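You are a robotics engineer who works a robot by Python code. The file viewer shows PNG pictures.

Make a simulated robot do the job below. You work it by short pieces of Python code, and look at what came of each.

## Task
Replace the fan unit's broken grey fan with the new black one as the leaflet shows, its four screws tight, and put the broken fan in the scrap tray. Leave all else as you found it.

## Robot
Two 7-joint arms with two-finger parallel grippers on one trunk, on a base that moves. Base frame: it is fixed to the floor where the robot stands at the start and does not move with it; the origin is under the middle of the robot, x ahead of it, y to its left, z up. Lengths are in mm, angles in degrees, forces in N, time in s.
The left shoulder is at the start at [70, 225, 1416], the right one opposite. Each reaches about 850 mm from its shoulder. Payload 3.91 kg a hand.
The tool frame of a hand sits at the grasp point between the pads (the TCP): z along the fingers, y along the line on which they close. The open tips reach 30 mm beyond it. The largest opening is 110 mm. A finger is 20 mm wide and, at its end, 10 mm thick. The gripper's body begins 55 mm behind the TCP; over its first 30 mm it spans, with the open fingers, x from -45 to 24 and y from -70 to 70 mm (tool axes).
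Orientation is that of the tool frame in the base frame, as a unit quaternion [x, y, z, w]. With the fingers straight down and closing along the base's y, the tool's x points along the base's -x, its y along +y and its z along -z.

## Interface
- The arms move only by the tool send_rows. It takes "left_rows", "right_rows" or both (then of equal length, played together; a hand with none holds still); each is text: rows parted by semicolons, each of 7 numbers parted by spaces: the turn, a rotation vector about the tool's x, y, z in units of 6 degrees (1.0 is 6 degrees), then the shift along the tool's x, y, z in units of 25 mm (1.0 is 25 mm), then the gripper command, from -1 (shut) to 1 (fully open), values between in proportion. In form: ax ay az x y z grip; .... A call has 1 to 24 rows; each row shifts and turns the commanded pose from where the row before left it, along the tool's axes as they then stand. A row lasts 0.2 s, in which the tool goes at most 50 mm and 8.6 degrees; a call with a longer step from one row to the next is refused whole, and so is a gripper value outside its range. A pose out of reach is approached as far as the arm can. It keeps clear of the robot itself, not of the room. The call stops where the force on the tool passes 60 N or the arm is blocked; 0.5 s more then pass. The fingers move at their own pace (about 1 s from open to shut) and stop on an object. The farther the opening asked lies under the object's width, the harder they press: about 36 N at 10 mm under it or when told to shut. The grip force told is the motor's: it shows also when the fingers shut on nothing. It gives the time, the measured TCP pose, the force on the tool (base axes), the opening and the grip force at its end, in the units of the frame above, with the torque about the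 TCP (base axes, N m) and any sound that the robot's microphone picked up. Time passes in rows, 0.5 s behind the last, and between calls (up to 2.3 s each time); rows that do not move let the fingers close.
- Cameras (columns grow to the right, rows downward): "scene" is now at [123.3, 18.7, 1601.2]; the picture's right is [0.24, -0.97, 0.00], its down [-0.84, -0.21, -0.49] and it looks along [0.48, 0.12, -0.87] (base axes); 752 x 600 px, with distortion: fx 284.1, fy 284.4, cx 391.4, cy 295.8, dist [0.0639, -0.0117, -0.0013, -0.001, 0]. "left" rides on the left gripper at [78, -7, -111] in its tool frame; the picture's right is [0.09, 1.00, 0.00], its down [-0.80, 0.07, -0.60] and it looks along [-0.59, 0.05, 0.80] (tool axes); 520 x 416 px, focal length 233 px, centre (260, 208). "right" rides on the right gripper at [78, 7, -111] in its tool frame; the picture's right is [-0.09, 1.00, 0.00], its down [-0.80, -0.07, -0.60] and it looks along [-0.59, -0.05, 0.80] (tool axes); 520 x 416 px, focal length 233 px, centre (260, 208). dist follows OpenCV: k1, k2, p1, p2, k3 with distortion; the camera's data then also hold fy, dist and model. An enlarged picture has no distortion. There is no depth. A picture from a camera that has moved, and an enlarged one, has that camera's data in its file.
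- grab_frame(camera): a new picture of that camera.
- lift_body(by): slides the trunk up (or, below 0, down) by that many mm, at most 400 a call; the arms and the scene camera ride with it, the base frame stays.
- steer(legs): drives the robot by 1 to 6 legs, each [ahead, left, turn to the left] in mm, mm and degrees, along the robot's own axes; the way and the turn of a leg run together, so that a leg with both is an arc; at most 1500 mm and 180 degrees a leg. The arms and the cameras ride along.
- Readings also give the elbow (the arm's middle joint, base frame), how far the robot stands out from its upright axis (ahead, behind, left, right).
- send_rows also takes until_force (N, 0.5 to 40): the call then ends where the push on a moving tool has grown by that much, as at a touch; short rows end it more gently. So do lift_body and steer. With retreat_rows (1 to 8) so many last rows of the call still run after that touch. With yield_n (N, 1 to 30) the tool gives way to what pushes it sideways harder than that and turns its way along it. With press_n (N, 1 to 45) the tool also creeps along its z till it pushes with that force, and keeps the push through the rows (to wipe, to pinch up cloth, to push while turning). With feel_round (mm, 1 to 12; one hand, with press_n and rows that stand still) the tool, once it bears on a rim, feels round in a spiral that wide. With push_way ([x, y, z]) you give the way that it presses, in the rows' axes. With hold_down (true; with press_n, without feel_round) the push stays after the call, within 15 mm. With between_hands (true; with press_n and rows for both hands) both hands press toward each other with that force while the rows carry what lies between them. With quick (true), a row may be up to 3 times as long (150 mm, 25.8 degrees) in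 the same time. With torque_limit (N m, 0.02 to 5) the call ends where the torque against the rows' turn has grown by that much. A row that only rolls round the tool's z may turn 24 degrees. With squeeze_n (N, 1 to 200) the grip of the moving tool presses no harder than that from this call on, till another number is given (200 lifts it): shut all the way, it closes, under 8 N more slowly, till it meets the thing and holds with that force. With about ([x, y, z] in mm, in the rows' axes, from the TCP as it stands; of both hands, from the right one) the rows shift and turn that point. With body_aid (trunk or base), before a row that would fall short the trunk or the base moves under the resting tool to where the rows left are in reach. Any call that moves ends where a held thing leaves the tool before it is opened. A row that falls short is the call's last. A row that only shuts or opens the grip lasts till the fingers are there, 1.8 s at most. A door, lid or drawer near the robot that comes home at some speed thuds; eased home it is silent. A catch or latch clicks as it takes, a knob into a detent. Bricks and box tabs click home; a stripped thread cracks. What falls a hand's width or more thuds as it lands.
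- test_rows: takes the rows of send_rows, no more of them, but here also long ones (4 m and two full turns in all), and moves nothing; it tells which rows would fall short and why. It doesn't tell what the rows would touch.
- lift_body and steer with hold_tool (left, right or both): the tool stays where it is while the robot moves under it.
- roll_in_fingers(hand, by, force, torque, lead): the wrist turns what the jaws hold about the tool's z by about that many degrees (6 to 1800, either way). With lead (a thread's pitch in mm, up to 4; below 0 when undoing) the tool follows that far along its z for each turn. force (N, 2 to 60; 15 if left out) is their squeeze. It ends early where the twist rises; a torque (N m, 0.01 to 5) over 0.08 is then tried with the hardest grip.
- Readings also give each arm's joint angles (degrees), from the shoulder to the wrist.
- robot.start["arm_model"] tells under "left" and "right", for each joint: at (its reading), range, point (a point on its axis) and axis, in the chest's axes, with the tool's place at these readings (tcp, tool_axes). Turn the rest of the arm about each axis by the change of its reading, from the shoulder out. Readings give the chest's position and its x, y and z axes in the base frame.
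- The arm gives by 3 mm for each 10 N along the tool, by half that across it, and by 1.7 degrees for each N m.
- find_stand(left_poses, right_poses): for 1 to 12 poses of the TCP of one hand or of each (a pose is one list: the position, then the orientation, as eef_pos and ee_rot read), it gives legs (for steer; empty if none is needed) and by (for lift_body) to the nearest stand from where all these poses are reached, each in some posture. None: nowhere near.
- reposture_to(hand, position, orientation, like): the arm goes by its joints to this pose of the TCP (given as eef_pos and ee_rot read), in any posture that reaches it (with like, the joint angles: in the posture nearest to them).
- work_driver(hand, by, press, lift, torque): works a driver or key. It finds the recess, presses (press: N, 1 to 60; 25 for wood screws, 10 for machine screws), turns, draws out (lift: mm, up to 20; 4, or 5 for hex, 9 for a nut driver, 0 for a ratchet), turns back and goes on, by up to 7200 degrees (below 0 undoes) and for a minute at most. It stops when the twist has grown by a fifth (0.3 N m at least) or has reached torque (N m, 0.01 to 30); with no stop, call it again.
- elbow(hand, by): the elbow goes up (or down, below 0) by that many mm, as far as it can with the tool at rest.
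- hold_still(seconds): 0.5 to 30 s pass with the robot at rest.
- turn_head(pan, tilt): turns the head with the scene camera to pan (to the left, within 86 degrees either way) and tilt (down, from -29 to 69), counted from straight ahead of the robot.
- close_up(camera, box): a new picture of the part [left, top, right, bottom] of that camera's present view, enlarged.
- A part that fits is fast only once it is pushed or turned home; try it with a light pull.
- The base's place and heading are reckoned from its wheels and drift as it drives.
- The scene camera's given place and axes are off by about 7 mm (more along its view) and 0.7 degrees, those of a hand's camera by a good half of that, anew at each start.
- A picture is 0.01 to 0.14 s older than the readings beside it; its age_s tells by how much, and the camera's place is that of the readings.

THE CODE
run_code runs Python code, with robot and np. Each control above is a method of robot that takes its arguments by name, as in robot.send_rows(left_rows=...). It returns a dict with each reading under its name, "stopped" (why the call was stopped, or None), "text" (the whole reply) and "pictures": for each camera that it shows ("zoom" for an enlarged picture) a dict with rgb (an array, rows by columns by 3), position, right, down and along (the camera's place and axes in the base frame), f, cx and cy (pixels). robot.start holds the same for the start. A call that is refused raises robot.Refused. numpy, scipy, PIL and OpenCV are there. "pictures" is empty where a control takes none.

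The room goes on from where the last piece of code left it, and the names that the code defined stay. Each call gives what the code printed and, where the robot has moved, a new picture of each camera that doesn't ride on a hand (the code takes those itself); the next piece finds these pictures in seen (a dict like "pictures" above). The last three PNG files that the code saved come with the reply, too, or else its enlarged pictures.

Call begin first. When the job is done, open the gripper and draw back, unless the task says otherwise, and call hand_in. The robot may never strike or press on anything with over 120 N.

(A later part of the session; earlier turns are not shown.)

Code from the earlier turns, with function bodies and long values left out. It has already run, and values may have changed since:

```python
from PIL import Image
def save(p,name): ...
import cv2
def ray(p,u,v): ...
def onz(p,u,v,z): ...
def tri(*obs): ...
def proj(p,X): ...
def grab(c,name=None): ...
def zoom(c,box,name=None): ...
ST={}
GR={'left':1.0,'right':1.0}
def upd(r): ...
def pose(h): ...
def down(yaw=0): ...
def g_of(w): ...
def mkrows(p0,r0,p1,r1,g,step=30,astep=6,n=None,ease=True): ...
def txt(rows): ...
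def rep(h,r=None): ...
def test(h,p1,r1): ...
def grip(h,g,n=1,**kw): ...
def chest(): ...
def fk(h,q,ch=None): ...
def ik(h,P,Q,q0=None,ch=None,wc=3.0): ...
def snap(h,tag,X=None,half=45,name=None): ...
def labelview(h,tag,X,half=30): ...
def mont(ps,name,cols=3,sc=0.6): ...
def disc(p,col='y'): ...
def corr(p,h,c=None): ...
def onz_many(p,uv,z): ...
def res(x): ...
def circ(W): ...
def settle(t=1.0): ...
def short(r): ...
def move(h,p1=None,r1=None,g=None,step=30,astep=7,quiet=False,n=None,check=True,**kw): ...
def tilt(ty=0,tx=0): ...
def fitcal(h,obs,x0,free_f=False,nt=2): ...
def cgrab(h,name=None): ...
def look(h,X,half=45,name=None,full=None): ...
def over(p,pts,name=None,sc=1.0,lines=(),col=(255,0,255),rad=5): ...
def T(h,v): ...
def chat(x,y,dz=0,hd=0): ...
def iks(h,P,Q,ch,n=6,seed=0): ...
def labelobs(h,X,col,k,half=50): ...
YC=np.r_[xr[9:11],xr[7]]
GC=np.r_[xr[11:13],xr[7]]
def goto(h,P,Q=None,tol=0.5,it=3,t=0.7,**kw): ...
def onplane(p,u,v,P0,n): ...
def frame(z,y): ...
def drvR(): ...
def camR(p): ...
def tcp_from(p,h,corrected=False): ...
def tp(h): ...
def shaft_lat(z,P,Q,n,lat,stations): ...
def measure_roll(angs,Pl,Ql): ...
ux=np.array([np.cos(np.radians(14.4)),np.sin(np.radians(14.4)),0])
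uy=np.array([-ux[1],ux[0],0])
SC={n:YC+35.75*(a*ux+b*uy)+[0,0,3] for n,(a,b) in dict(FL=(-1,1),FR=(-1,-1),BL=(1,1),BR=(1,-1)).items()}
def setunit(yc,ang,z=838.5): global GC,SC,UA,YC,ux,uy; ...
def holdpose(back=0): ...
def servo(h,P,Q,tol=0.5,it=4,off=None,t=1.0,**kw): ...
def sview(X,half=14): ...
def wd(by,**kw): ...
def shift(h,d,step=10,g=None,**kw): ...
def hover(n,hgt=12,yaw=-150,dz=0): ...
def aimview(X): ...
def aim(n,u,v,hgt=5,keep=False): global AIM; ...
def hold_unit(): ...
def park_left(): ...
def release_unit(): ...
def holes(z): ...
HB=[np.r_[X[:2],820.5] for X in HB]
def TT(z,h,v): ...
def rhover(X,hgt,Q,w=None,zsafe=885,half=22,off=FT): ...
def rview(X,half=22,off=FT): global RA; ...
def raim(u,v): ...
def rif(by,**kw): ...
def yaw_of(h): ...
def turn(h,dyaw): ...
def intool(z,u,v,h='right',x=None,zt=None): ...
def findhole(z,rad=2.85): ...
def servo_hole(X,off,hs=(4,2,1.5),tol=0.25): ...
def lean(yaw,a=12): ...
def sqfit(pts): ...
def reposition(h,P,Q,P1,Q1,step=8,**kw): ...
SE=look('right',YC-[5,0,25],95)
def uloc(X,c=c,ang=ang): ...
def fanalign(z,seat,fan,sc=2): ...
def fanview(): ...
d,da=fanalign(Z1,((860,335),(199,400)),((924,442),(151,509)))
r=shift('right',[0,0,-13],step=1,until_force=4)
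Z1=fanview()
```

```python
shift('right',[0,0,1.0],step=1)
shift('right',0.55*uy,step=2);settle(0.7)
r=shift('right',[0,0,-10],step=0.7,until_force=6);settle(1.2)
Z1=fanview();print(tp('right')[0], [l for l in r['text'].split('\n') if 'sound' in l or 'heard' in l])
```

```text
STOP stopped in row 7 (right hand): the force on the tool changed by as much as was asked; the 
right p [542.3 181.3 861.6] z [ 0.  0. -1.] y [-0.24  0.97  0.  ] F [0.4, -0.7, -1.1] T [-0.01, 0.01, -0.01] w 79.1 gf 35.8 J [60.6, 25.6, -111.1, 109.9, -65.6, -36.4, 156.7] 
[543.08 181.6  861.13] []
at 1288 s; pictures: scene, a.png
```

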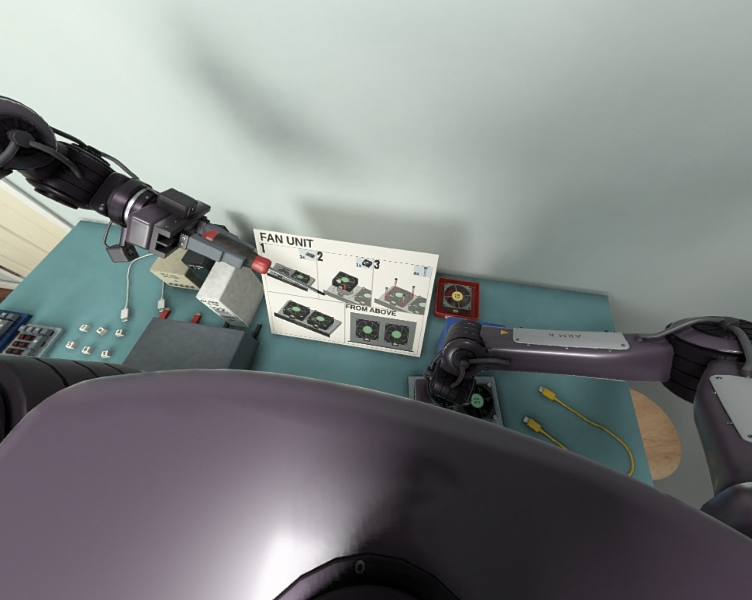

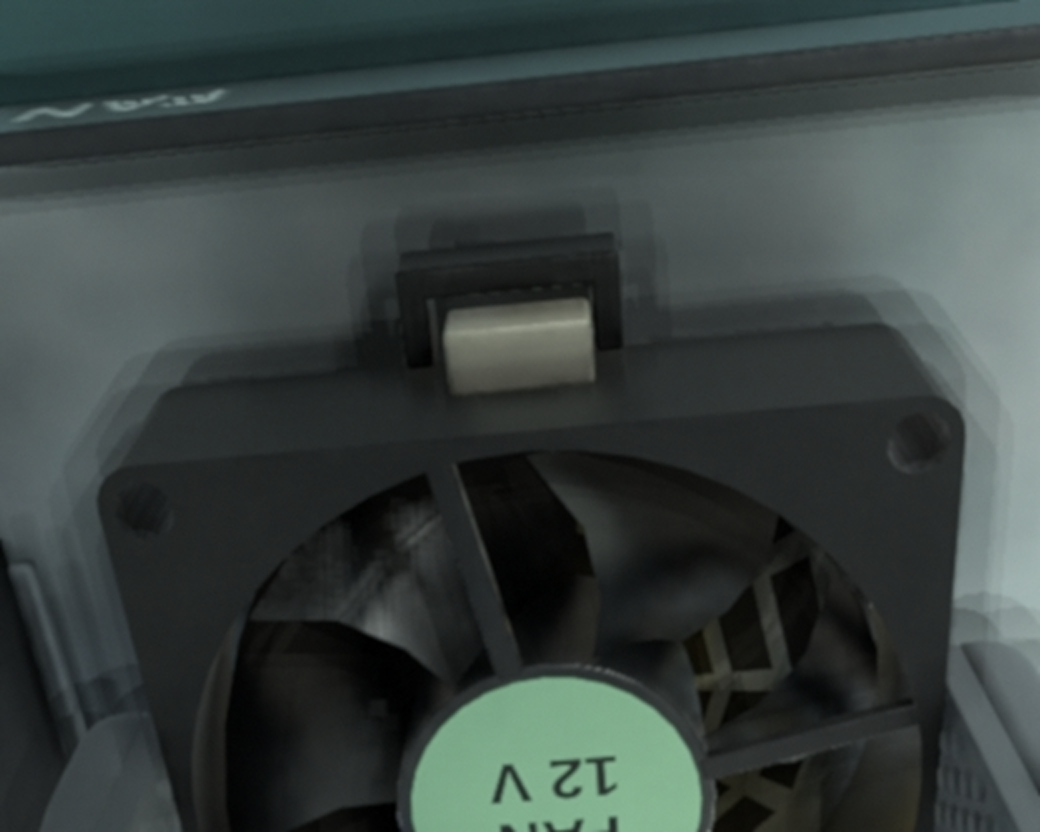

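```python
shift('right',-0.35*uy-0.3*ux,step=2);settle(0.5)
r=upd(robot.send_rows(right_rows=txt([[0]*6+[-1]]*4),press_n=10,feel_round=2));print(r['text'][-600:]);rep('right')
settle(1);Z1=fanview();print(tp('right')[0])
```

```text
8.9, 108.5, -67.2, -35.9, 154.6]
right_elbow: [590.1, -93.0, 1212.3]
right joints allow a turn about the tool's z of: [20.0, -350.0]
the right tool went since the first touch: [0.4, -0.1, -2.0]
trunk travel left (down, up): [-856.0, 84.0]
robot x, y, heading: [286.2, 245.7, -0.4]
stands out: [397.0, 265.0, 581.0, 406.0]
chest position: [291.1, 250.0, 1360.9]
chest axes: [[1.0, -0.0075, -0.0026], [0.0075, 1.0, -0.0015], [0.0026, 0.0014, 1.0]]
head pan, tilt: [14.0, 60.3]
stopped in row 4 (right hand): it sank and bears again, or is held from two sides; the commanded pose is now the measured one
right p [542.3 180.8 859.3] z [-0.02 -0.01 -1.  ] y [-0.26  0.96 -0.  ] F [-2.8, -1.6, 1.9] T [0.1, 0.04, -0.13] w 79.1 gf 35.9 J [58.9, 25.8, -108.9, 108.5, -67.2, -35.9, 154.6] 
right p [542.2 180.7 859.2] z [-0.01 -0.01 -1.  ] y [-0.26  0.96 -0.  ] F [-2.1, -1.6, 1.4] T [0.09, 0.01, -0.09] w 79.1 gf 36.0 J [58.9, 25.8, -109.0, 108.5, -67.1, -36.0, 154.4] 
[544.19 181.99 857.98]
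at 1306 s; pictures: scene, a.png
```

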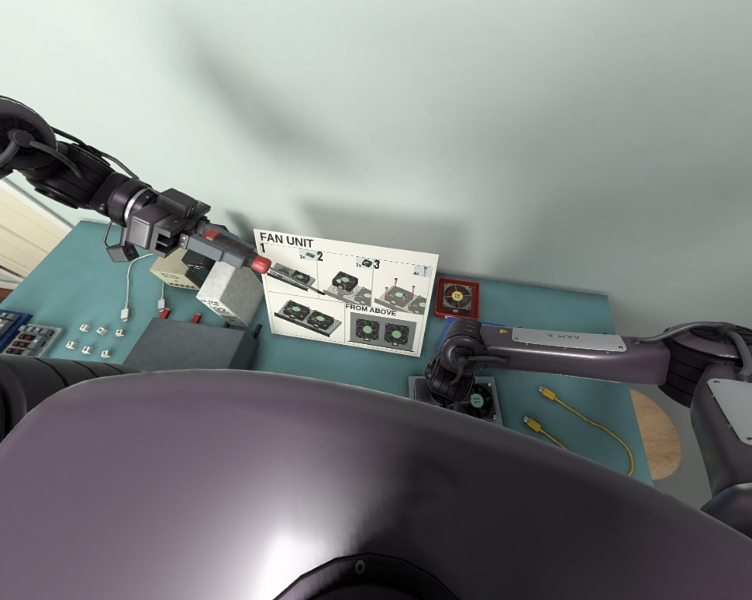

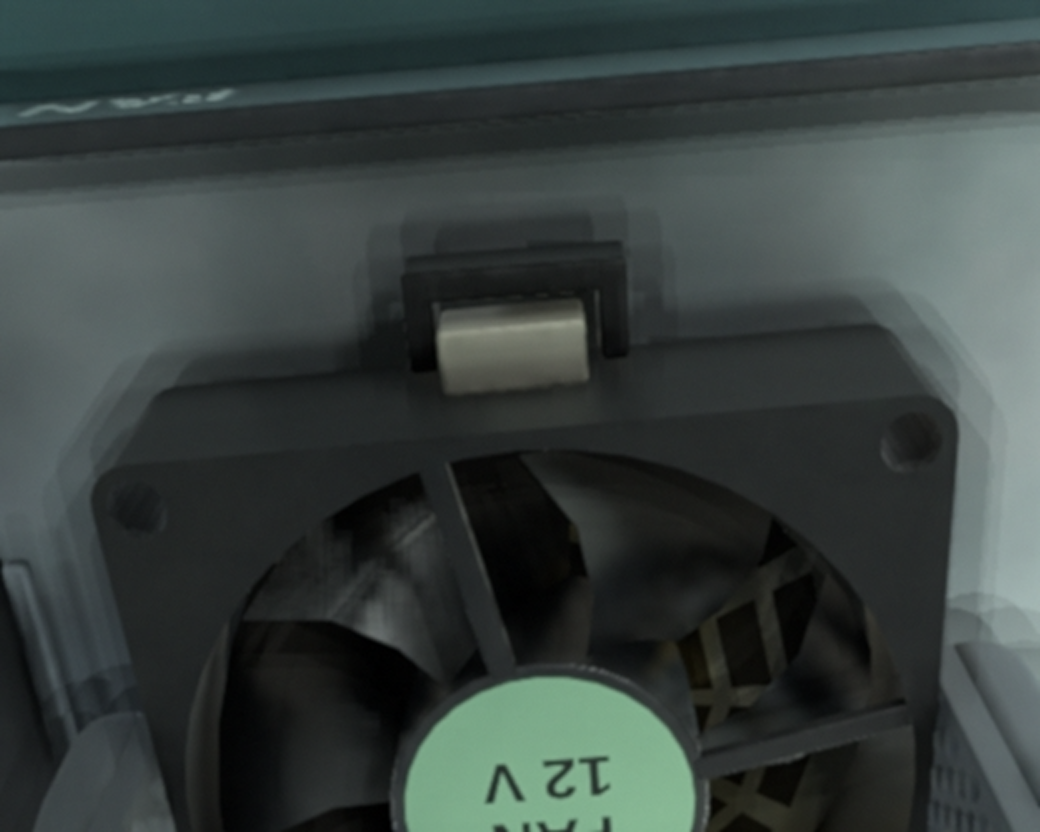

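```python
grip('right',g_of(90));settle(0.7)
shift('right',[0,0,25],step=4,until_force=4);settle(0.5)
move('right',[560,175,900],down(20),quiet=True,g=g_of(108));settle(1.2)
pf=cgrab('right');F1=look('right',YC,100,full=pf);over(F1,[SC[n]*[1,1,0]+[0,0,838.5] for n in SC],'a.png',sc=2,rad=3)
move('right',[565,60,910],tilt(0,35)*down(104),quiet=True);settle(1.2);rep('right')
pf=cgrab('right');F2=look('right',YC-30*uy-[0,0,10],70,full=pf);over(F2,[SC[n]*[1,1,0]+[0,0,838.5] for n in SC],'b.png',sc=2,rad=3);
```

```text
right p [544.9 181.  857.5] z [-0.01 -0.01 -1.  ] y [-0.26  0.97 -0.  ] F [-0.5, -1.6, 0.1] T [0.0, -0.01, 0.03] w 90.0 gf 0.2 J [58.9, 25.9, -109.0, 108.5, -66.9, -36.2, 154.3] 
right p [565.4  58.4 911.8] z [-0.    0.57 -0.82] y [-0.97 -0.2  -0.14] F [-0.1, 0.0, 0.0] T [0.02, -0.02, -0.01] w 108.3 gf 0.1 J [73.4, 75.6, -124.8, 120.3, -25.8, 2.9, 16.1]
at 1316 s; pictures: scene, a.png, b.png
```

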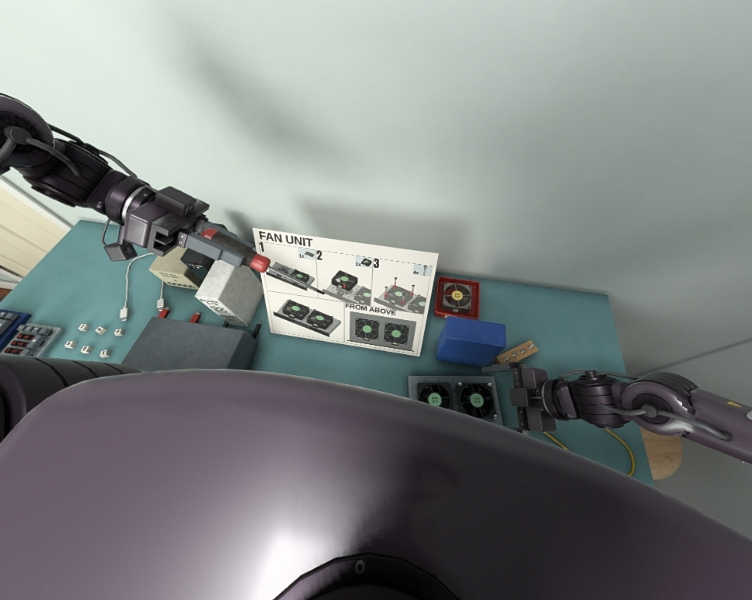

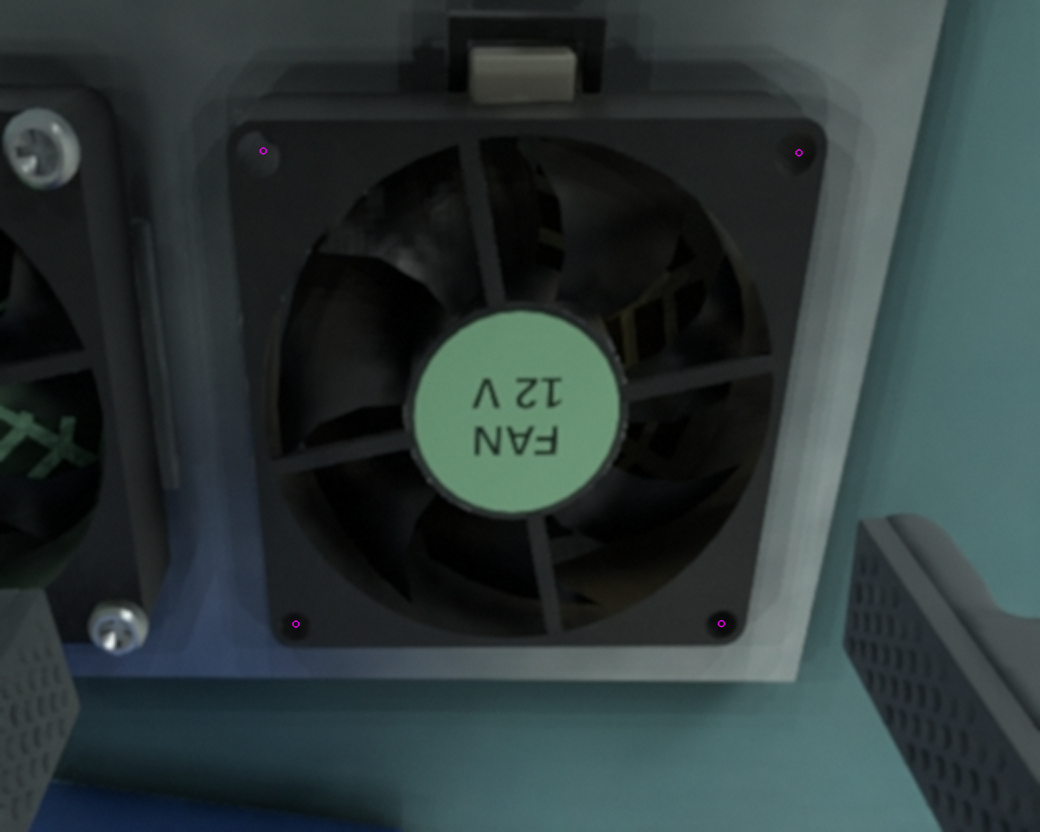

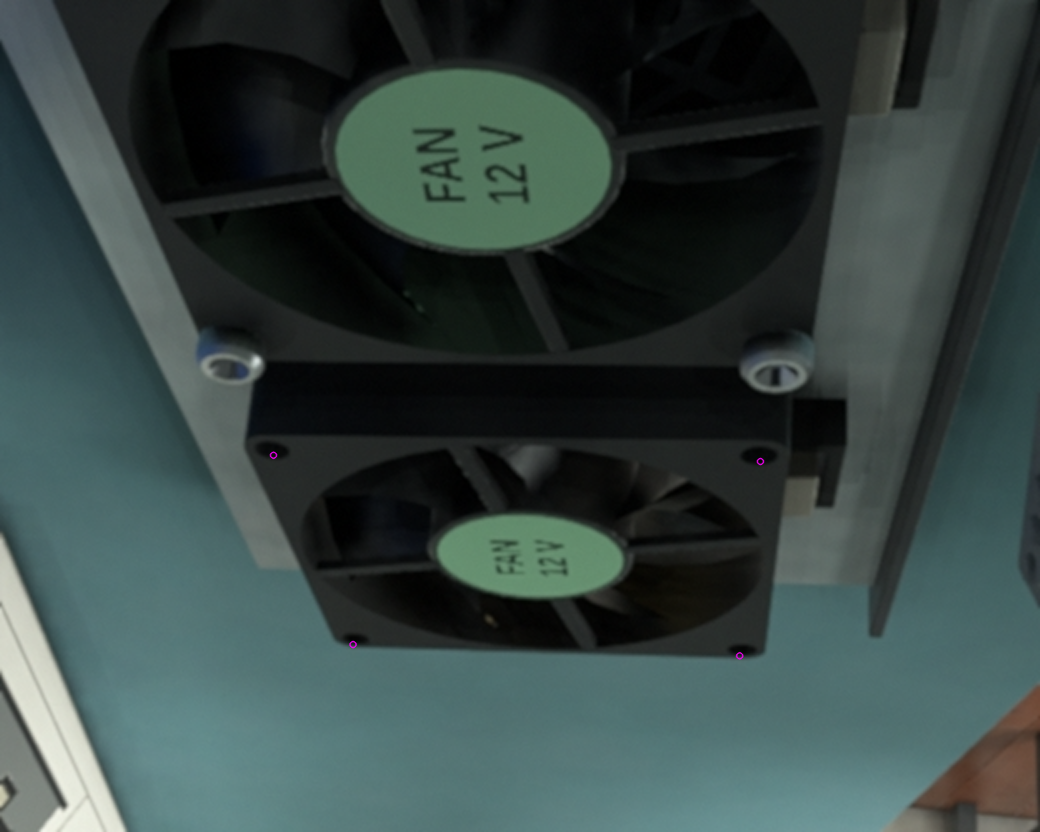

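```python
za=look('right',YC,22,full=pf);zb=look('right',GC,36,full=pf)
ca,ra=circ(onz_many(za,disc(za,'g'),838.5));cb,rb=circ(onz_many(zb,disc(zb,'g'),838.5));print(ca,ra,cb,rb,np.linalg.norm(ca-cb),(ca-cb)@ux[:2])
c3,a3,sd=sqfit([onz(F1,u/2,v/2,838.5) for u,v in((797,154),(259,153),(294,625),(722,625))]);print(c3,a3,sd)
print([uloc(onz(F1,u/2,v/2,842.3),c3,a3) for u,v in((36,154),(116,634))], 'ref',[uloc(onz(SE,u/2,v/2,842.3)) for u,v in((143,757),)])
print('plate corner',uloc(onz(F1,797/2,681/2,813.5),c3,a3),'ref',uloc(onz(SE,863/2,719/2,813.5)))
mont([za,zb],'a.png',cols=2,sc=0.7)
```

```text
[542.57 178.59] 15.065827258219572 [566.84  83.  ] 15.146340807470388 98.62473965043243 0.6856184010692026
[542.43 181.07 838.5 ] 14.772875828025308 [71.62 71.85 71.43 71.97]
[array([-36.25, -64.54]), array([ 35.1 , -64.84])] ref [array([ 36.21, -64.12])]
plate corner [62.52 59.91] ref [62.1  60.09]
at 1316 s; pictures: a.png
```

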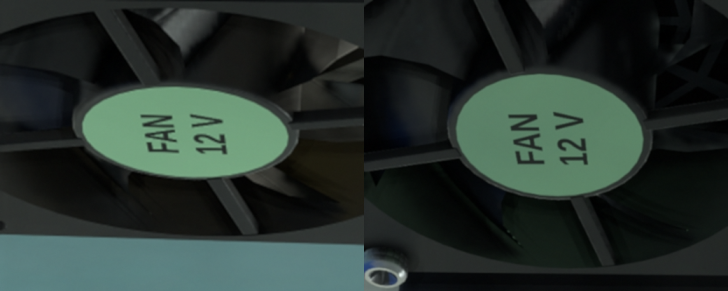

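```python
setunit(c3[:2],14.5)
move('right',[600,-20,960],tilt(0,15)*down(100),quiet=True)
r=upd(robot.steer(legs=[[-152,-19,0]]));print(ST['robot x, y, heading'],r['stopped']);rep('right');rep('left')
move('right',[620,-45,925],down(100),quiet=True,g=g_of(20))
rhover(HB[3]+[0,0,17.3],8,down(100),w=20,zsafe=860,half=26);
```

```text
[135.6, 231.1, -0.5] None
right p [440.6 -35.3 959.2] z [ 0.    0.26 -0.96] y [-0.98 -0.17 -0.05] F [0.6, -0.5, -0.4] T [-0.02, 0.02, 0.01] w 108.3 gf 0.1 J [83.9, 79.7, -117.7, 123.8, -52.0, -7.1, 26.9] 
left p [ 469.2  560.2 1192.6] z [-0.   -0.86 -0.51] y [ 0.86  0.25 -0.43] F [-1.1, 0.4, -0.5] T [0.03, -0.01, 0.03] w 29.1 gf 35.7 J [101.6, 101.5, -100.3, 109.5, -78.2, 57.0, 45.8] 
pt [739.36 -42.92 849.26] z [-0. -0. -1.] F [-0.8, -0.4, -0.6] w 19.8 J [75.1, 17.0, -118.4, 34.2, -58.4, 17.2, 15.3]
at 1328 s; pictures: scene, aim.png
```

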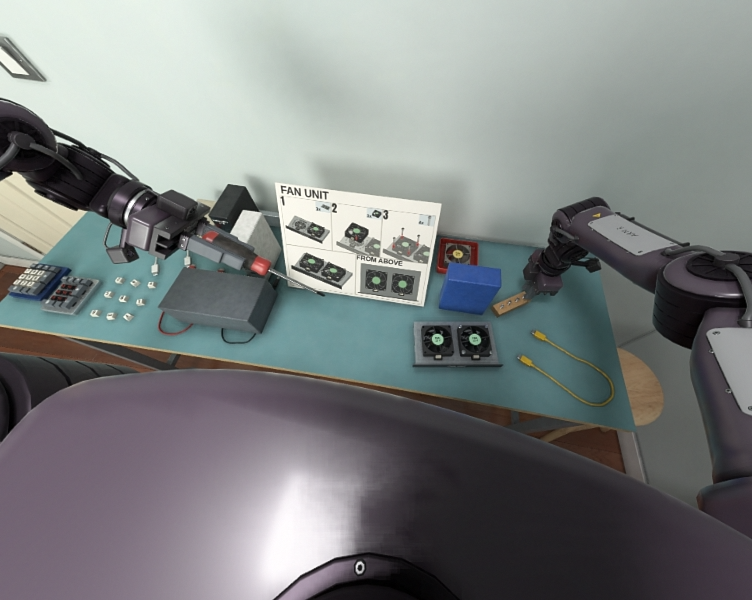

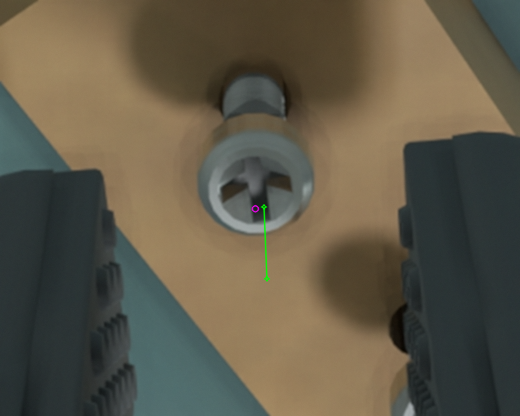

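```python
def pick_screw(u,v,ztips=833.3):
    X=raim(u,v)
    r=shift('right',[0,0,ztips-RA['tip'][2]],step=2,until_force=3);settle(1);rview(X,half=26);a1=np.array(Image.open('aim.png'))
    grip('right',-1,squeeze_n=20);settle(0.8);rep('right')
    r=shift('right',[0,0,30],step=2.5,until_force=4);shift('right',[0,-15,30]);settle(0.8);rep('right')
    z=look('right',T('right',[0,0,42]),40);mont([a1,z],'aim.png',cols=2,sc=1)
    return z
print('hole',onz(RA,254,98,820.5))
SZ=pick_screw(257,190)
```

```text
hole [739.95 -44.08 820.5 ]
seen [740.01 -44.29 837.8 ] delta [  0.65  -1.38 -11.46]
pt [739.09 -42.16 832.  ] z [-0. -0. -1.] F [-0.1, -0.4, 0.0] w 19.8 J [72.4, 13.8, -120.0, 28.1, -56.9, 19.7, 14.4]
right p [738.5 -42.6 861. ] z [ 0. -0. -1.] y [-0.98 -0.18  0.  ] F [-0.3, 0.4, 0.0] T [0.01, 0.01, -0.03] w 8.3 gf 17.5 J [72.4, 14.0, -119.8, 28.4, -56.8, 19.3, 14.5] 
right p [738.5 -42.3 861. ] z [ 0. -0. -1.] y [-0.98 -0.18  0.  ] F [-0.2, -0.3, 0.9] T [0.03, 0.04, 0.05] w 8.3 gf 17.7 J [72.4, 13.9, -119.8, 28.4, -56.8, 19.3, 14.5] 
right p [738.8 -56.8 923.2] z [ 0.  0. -1.] y [-0.98 -0.17  0.  ] F [-0.1, 0.7, 0.0] T [0.02, -0.05, 0.03] w 8.3 gf 17.8 J [81.2, 23.6, -117.4, 44.7, -61.5, 15.1, 16.5]
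at 1339 s; pictures: scene, aim.png
```

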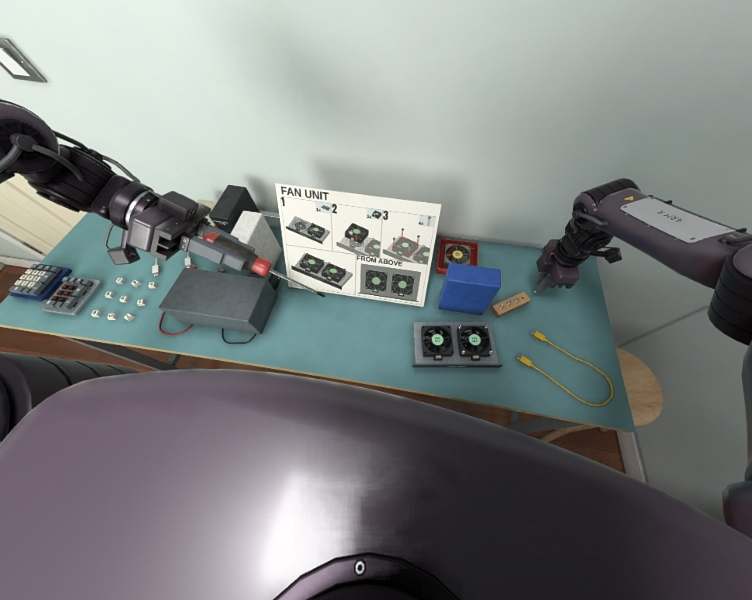

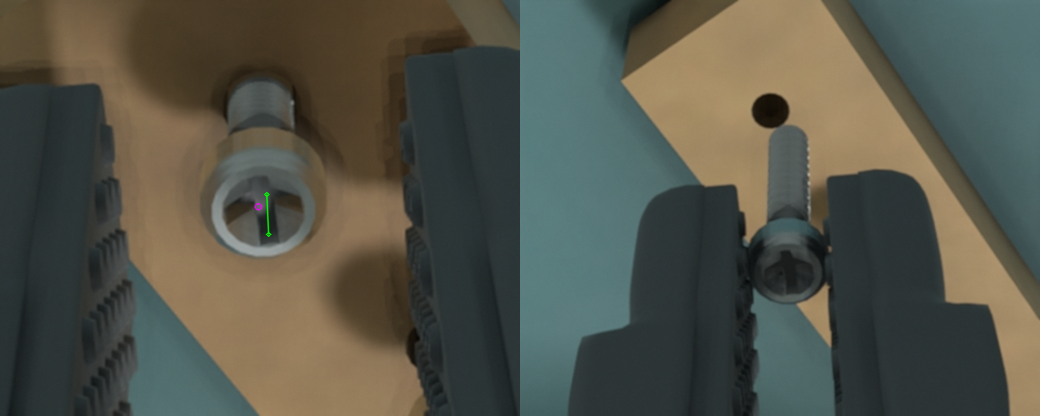

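```python
def screw_off(z,head,tip,zh=24.8):
    h_=intool(z,*head,zt=zh);t_=intool(z,*tip,zt=zh+34.2);print('head',h_,'tip',t_);return t_
ST_off=screw_off(SZ,(268,274),(269,143))
def HF(n): return np.r_[SC[n][:2],838.5]
def bright(name='aim.png',g=0.6):
    im=np.array(Image.open(name)).astype(np.float32)/255;Image.fromarray((im**g*255).astype(np.uint8)).save(name)
move('right',[620,-45,925],down(100),quiet=True)
move('right',[540,60,925],down(104),quiet=True)
rhover(HF('FL'),9,down(104),zsafe=858,off=ST_off);bright()
```

```text
head [ 1.28 -0.31 24.8 ] tip [ 0.93  0.37 59.  ]
pt [497.66 207.8  846.87] z [-0.  0. -1.] F [0.0, 0.2, 0.0] w 8.3 J [74.6, 15.4, -109.6, 96.2, -67.6, -17.4, 65.5]
at 1347 s; pictures: scene, aim.png
```

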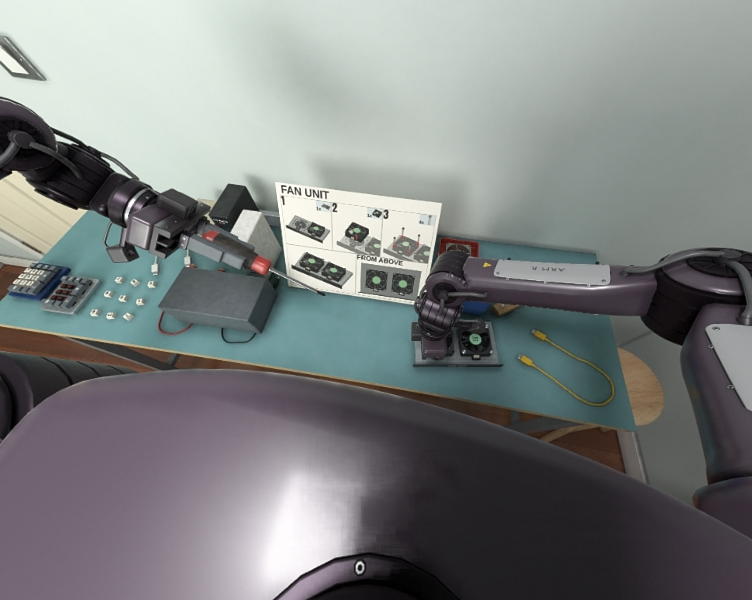

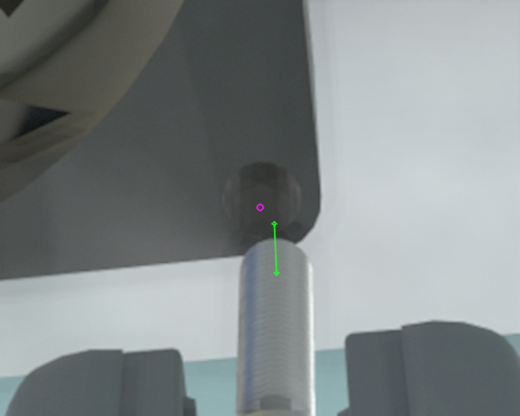

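```python
def near_hole(u,v,gap=2.2):
    X=raim(u,v)
    r=shift('right',[0,0,X[2]+gap-RA['tip'][2]],step=1.5,until_force=2);settle(1);rview(X,off=ST_off);bright();return X
X=near_hole(262,197)
```

```text
seen [498.87 205.93 838.5 ] delta [ 1.21 -1.87 -8.37]
pt [500.04 206.04 839.31] z [-0.  0. -1.] F [0.0, -0.5, 0.0] w 8.3 J [74.0, 15.4, -110.1, 95.0, -66.7, -17.6, 64.3]
at 1351 s; pictures: scene, aim.png
```

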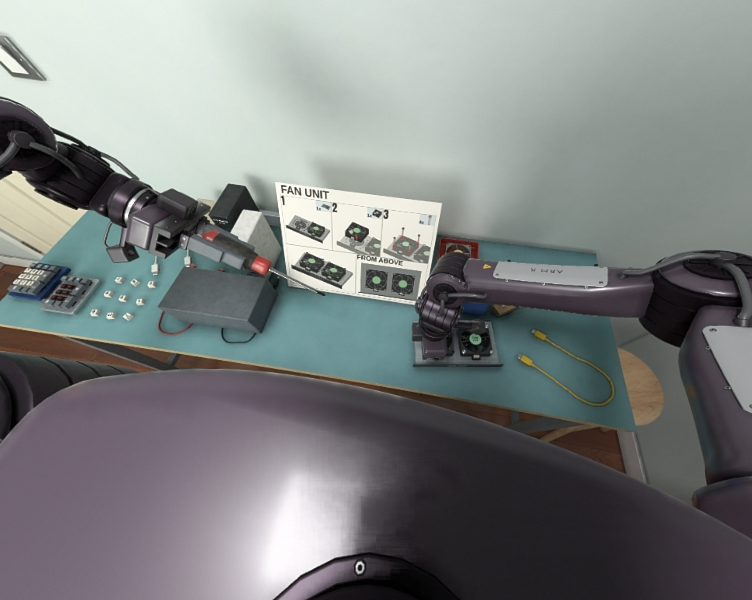

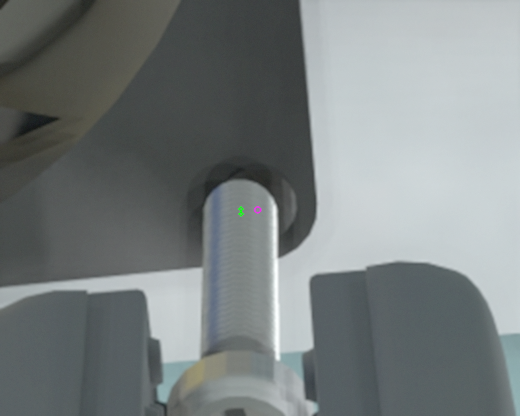

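```python
def insert(u,v,depth=31):
    X=raim(u,v)
    r=shift('right',[0,0,-depth],step=1.3,until_force=3);settle(1);rview(X,off=ST_off);bright();print('tip z',T('right',ST_off)[2],RA['tip'][2]);return X
X=insert(255.5,210)
```

```text
seen [499.01 205.96 838.5 ] delta [-1.03 -0.09 -0.81]
STOP stopped in row 24 (right hand): the force on the tool changed by as much as was asked; the
pt [497.63 205.84 810.99] z [-0.  0. -1.] F [-1.3, 1.2, -1.5] w 8.2 J [71.3, 14.2, -112.4, 91.1, -62.9, -18.8, 61.5]
tip z 810.797015656159 810.9891461669611
at 1359 s; pictures: scene, aim.png
```

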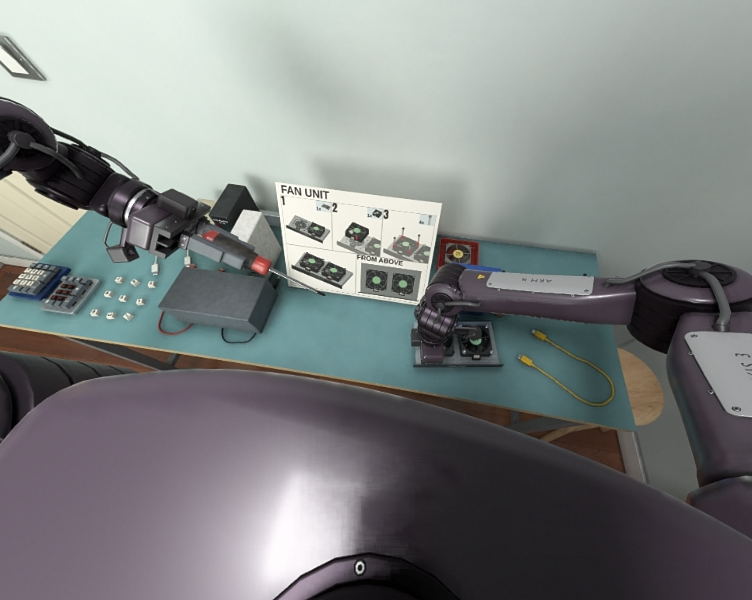

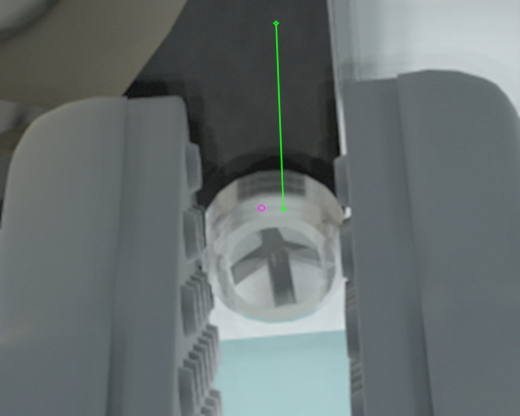

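```python
SC['FL'][:2]=[498.7,205.9]
grip('right',g_of(18));shift('right',[0,0,2],step=1);settle(1)
rview(np.r_[SC['FL'][:2],846]);bright(g=0.8)
```

```text
right p [499.  207.3 869.4] z [ 0.  0. -1.] y [-0.97 -0.24 -0.  ] F [0.1, 0.2, -0.8] T [-0.02, 0.03, 0.01] w 18.2 gf 0.2 J [71.3, 13.9, -112.3, 90.9, -63.1, -18.7, 61.7] 
pt [498.03 206.76 841.44] z [-0.  0. -1.] F [0.8, 1.0, 0.8] w 18.2 J [71.5, 14.1, -112.1, 91.2, -63.3, -18.6, 61.7]
at 1362 s; pictures: scene, aim.png
```

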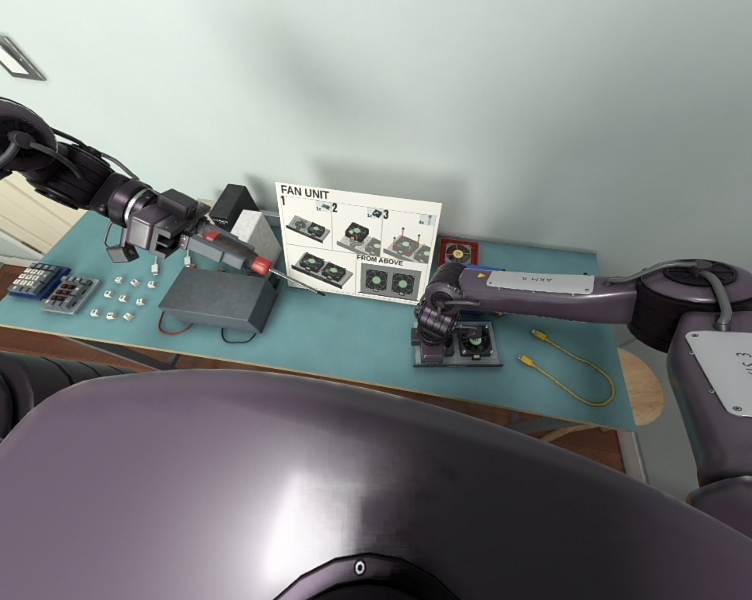

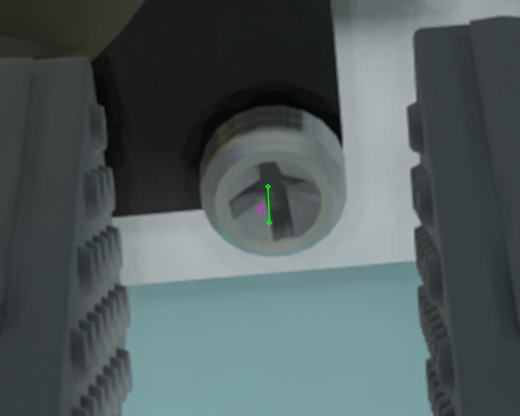

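```python
X=raim(273,200);shift('right',[0,0,0.7]);settle(0.5)
r=rif(720,force=12,lead=0.8)
GR['right']=g_of(ST['right_gripper_width']);settle(0.7);print(yaw_of('right'))
rview(np.r_[SC['FL'][:2],844.5]);bright(g=0.8)
```

```text
seen [498.07 205.17 846.  ] delta [ 0.05 -1.59  4.56]
t 1409.6 tips [498.61 206.22 843.6 ] F [-0.2, 0.5, 0.3] w 14.6 gf 0.2 J [50.7, 18.2, -84.8, 87.8, -79.2, -36.9, 50.6] | ['fingers rolled: 720.0', 'strokes: 6'] None
103.07413179117906
pt [499.7  205.85 842.82] z [ 0. -0. -1.] F [-1.0, -0.5, -0.2] w 14.6 J [50.7, 18.2, -84.8, 87.8, -79.2, -36.9, 50.6]
at 1410 s; pictures: scene, aim.png
```

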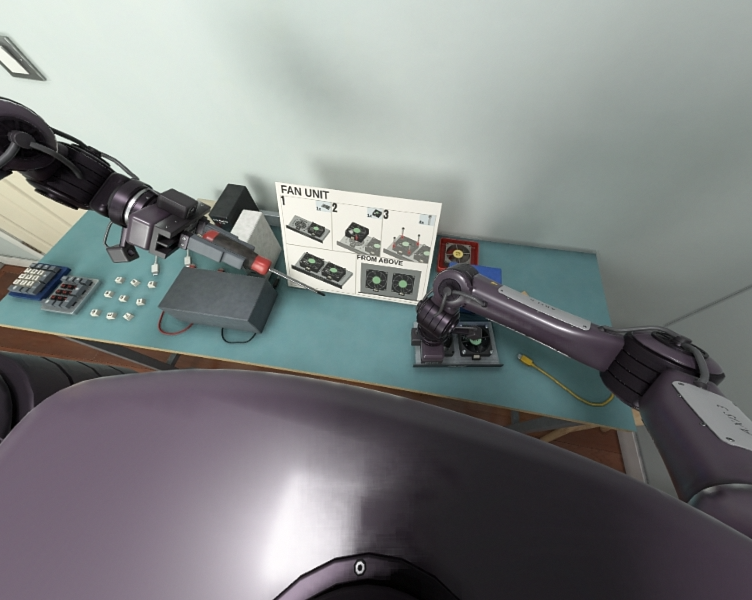

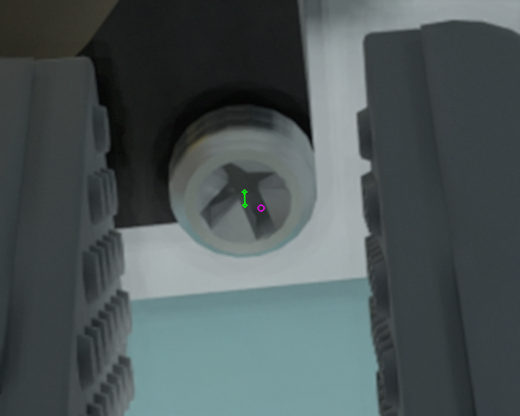

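```python
setunit((np.array([498.9,205.8,0])-35.75*(-ux+uy))[:2],UA)
shift('right',[0,0,50],g=g_of(20))
move('right',[560,20,925],down(100),quiet=True)
move('right',[620,-45,925],down(100),quiet=True)
rhover(HB[2]+[0,0,17.3],8,down(100),w=20,zsafe=860,half=26);
```

```text
pt [723.18 -25.06 845.42] z [ 0.01 -0.   -1.  ] F [-0.6, 0.2, -1.3] w 19.6 J [71.4, 21.7, -103.5, 41.4, -63.1, 3.0, 12.1]
at 1420 s; pictures: scene, aim.png
```

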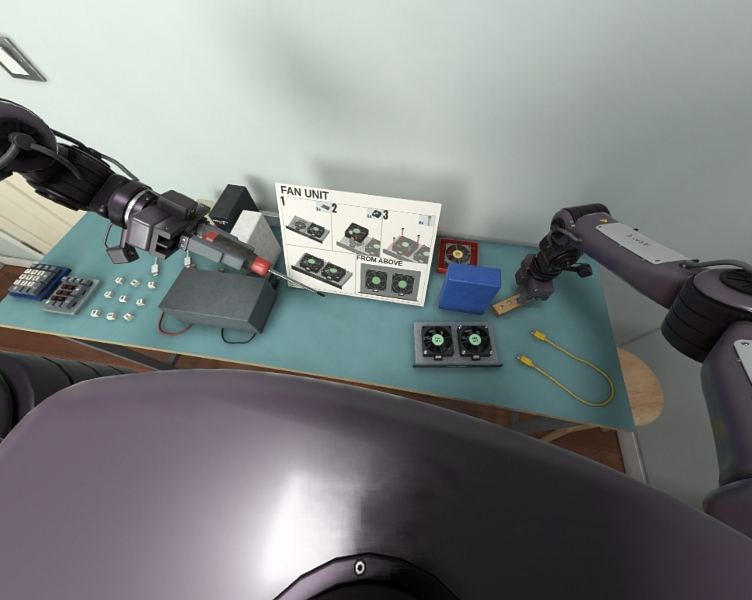

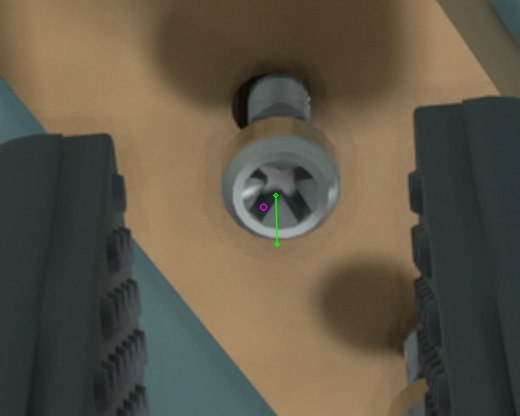

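```python
SZ=pick_screw(279,195,833.8)
```

```text
seen [722.91 -25.1  837.8 ] delta [-0.26 -0.04 -7.62]
pt [722.09 -25.4  834.45] z [ 0.01 -0.   -1.  ] F [0.1, 0.1, 0.1] w 19.6 J [70.3, 20.5, -103.9, 39.0, -62.0, 3.6, 11.2]
right p [722.4 -25.6 865. ] z [ 0.  0. -1.] y [-0.98 -0.17 -0.  ] F [0.0, -0.5, 2.4] T [-0.02, -0.03, 0.02] w 7.5 gf 18.0 J [70.2, 20.0, -104.0, 37.9, -62.2, 4.3, 10.8] 
right p [722.3 -25.6 865. ] z [ 0.  0. -1.] y [-0.98 -0.17 -0.  ] F [0.6, -0.8, 2.9] T [-0.01, 0.01, -0.03] w 7.5 gf 17.8 J [70.2, 20.0, -104.0, 37.9, -62.2, 4.3, 10.8] 
right p [721.9 -38.6 923.9] z [ 0.  0. -1.] y [-0.98 -0.17 -0.  ] F [-0.4, 0.3, -0.5] T [0.01, 0.0, 0.02] w 7.5 gf 18.0 J [76.1, 27.9, -101.0, 49.8, -68.4, 1.7, 13.0]
at 1430 s; pictures: scene, aim.png
```

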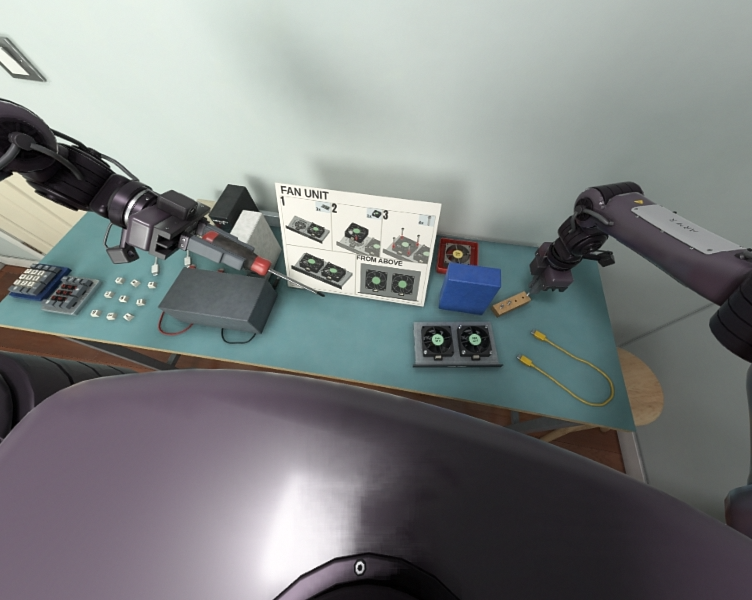

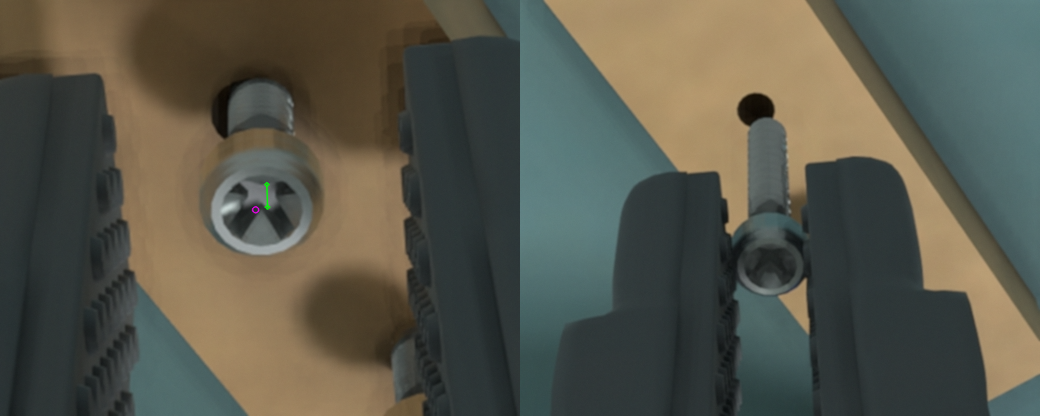

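```python
ST_off=screw_off(SZ,(250,267),(247,135),zh=26.3)
move('right',[620,-45,925],down(100),quiet=True)
move('right',[540,60,925],down(104),quiet=True)
rhover(HF('FR'),9,down(104),zsafe=858,off=ST_off);bright()
```

```text
head [-0.31 -0.26 26.3 ] tip [-0.4  -0.05 60.5 ]
pt [515.81 134.64 849.11] z [ 0. -0. -1.] F [-0.1, -0.7, -0.1] w 7.5 J [69.2, 30.3, -101.4, 99.9, -71.0, -21.7, 53.3]
at 1437 s; pictures: scene, aim.png
```

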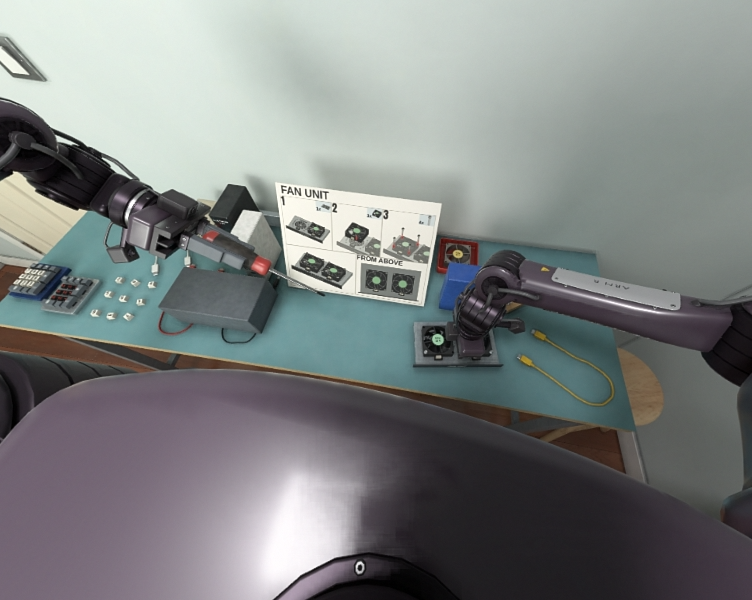

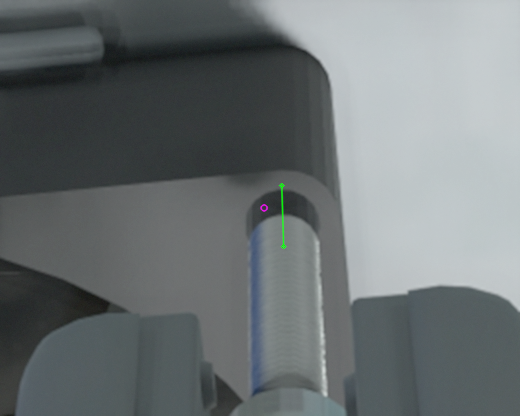

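```python
X=near_hole(284,224,gap=2.8)
```

```text
seen [515.14 137.59 838.5 ] delta [ -0.67   2.95 -10.61]
pt [516.89 139.73 842.02] z [ 0. -0. -1.] F [-0.9, 0.1, -0.3] w 7.5 J [68.4, 29.0, -101.7, 98.5, -70.3, -22.2, 53.1]
at 1442 s; pictures: scene, aim.png
```

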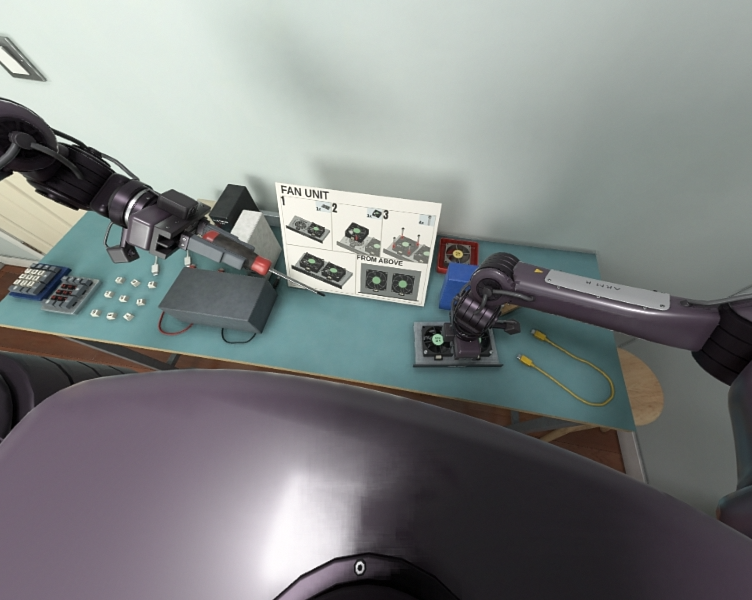

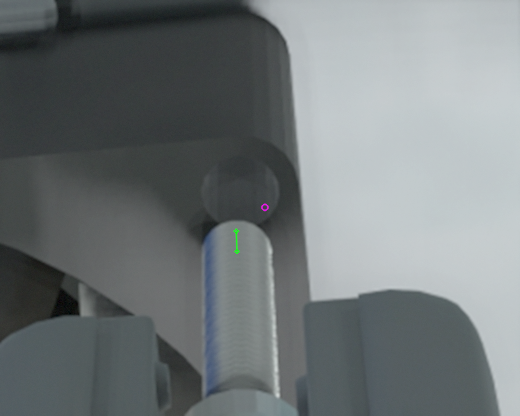

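```python
X=raim(240,191);settle(0.7);rview(X,off=ST_off);bright()
```

```text
seen [517.11 136.62 838.5 ] delta [ 0.23 -3.12 -3.52]
pt [516.01 134.8  842.98] z [ 0. -0. -1.] F [-0.6, -1.0, -0.3] w 7.5 J [68.5, 29.7, -101.7, 99.0, -70.2, -22.2, 52.8]
at 1444 s; pictures: scene, aim.png
```

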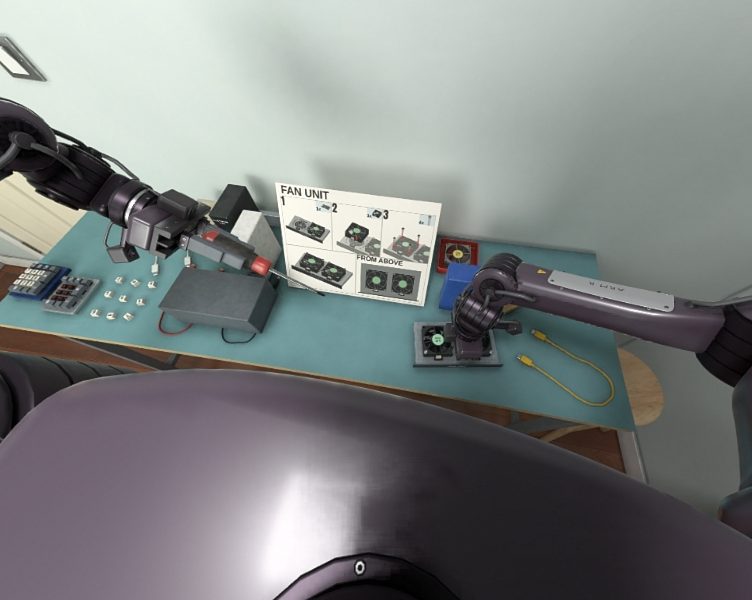

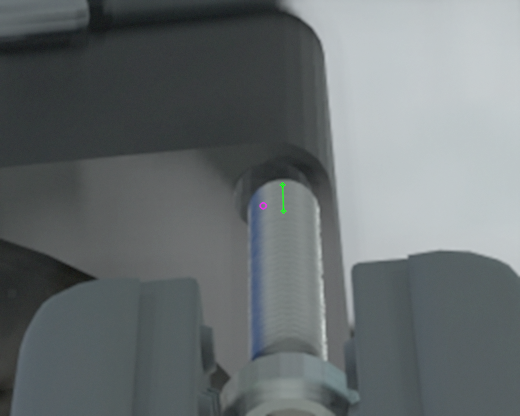

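```python
X=insert(274,189,33)
```

```text
seen [516.57 135.22 838.5 ] delta [ 0.56  0.42 -4.48]
STOP stopped in row 24 (right hand): the force on the tool changed by as much as was asked; the
pt [517.01 134.79 814.3 ] z [-0. -0. -1.] F [-2.3, 0.2, -1.5] w 7.6 J [65.7, 28.4, -103.1, 94.3, -66.4, -23.1, 49.0]
tip z 813.099559772833 814.2969476860573
at 1452 s; pictures: scene, aim.png
```

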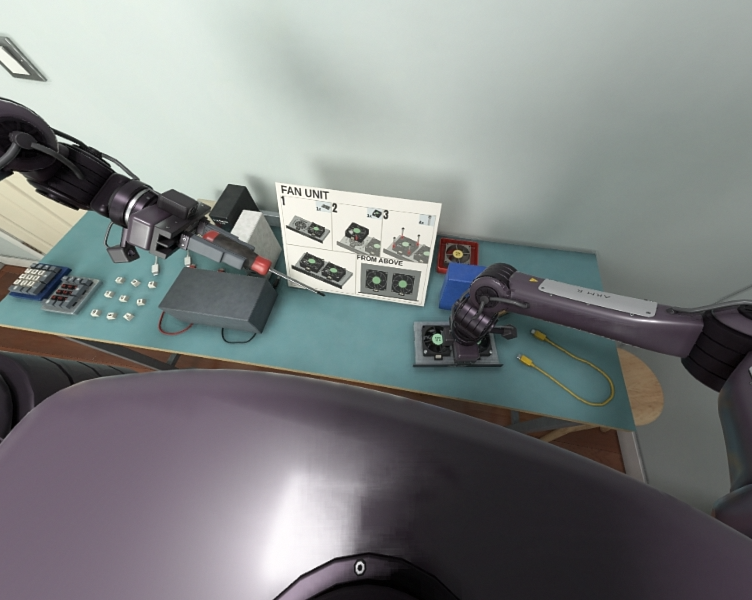

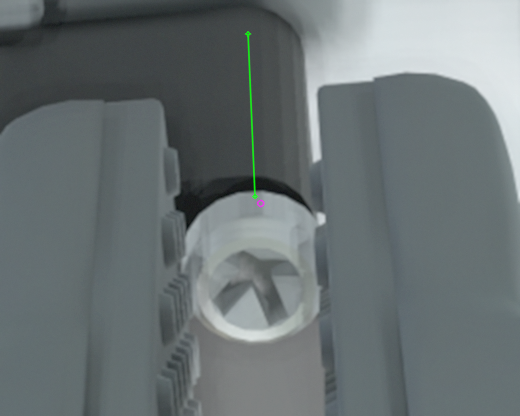

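```python
SC['FR'][:2]=[516.5,136]
grip('right',g_of(18));shift('right',[0,0,-1],step=1);settle(1)
rview(np.r_[SC['FR'][:2],846.3]);bright(g=0.8)
```

```text
right p [519.  133.6 872.8] z [ 0. -0. -1.] y [-0.97 -0.24 -0.  ] F [0.7, 0.3, -0.2] T [-0.01, 0.02, -0.04] w 17.5 gf 0.1 J [65.8, 28.4, -103.1, 94.3, -66.3, -23.2, 48.9] 
pt [518.51 135.15 842.09] z [ 0. -0. -1.] F [0.3, 0.3, 0.1] w 17.5 J [65.6, 28.2, -103.1, 94.0, -66.2, -23.3, 48.8]
at 1454 s; pictures: scene, aim.png
```

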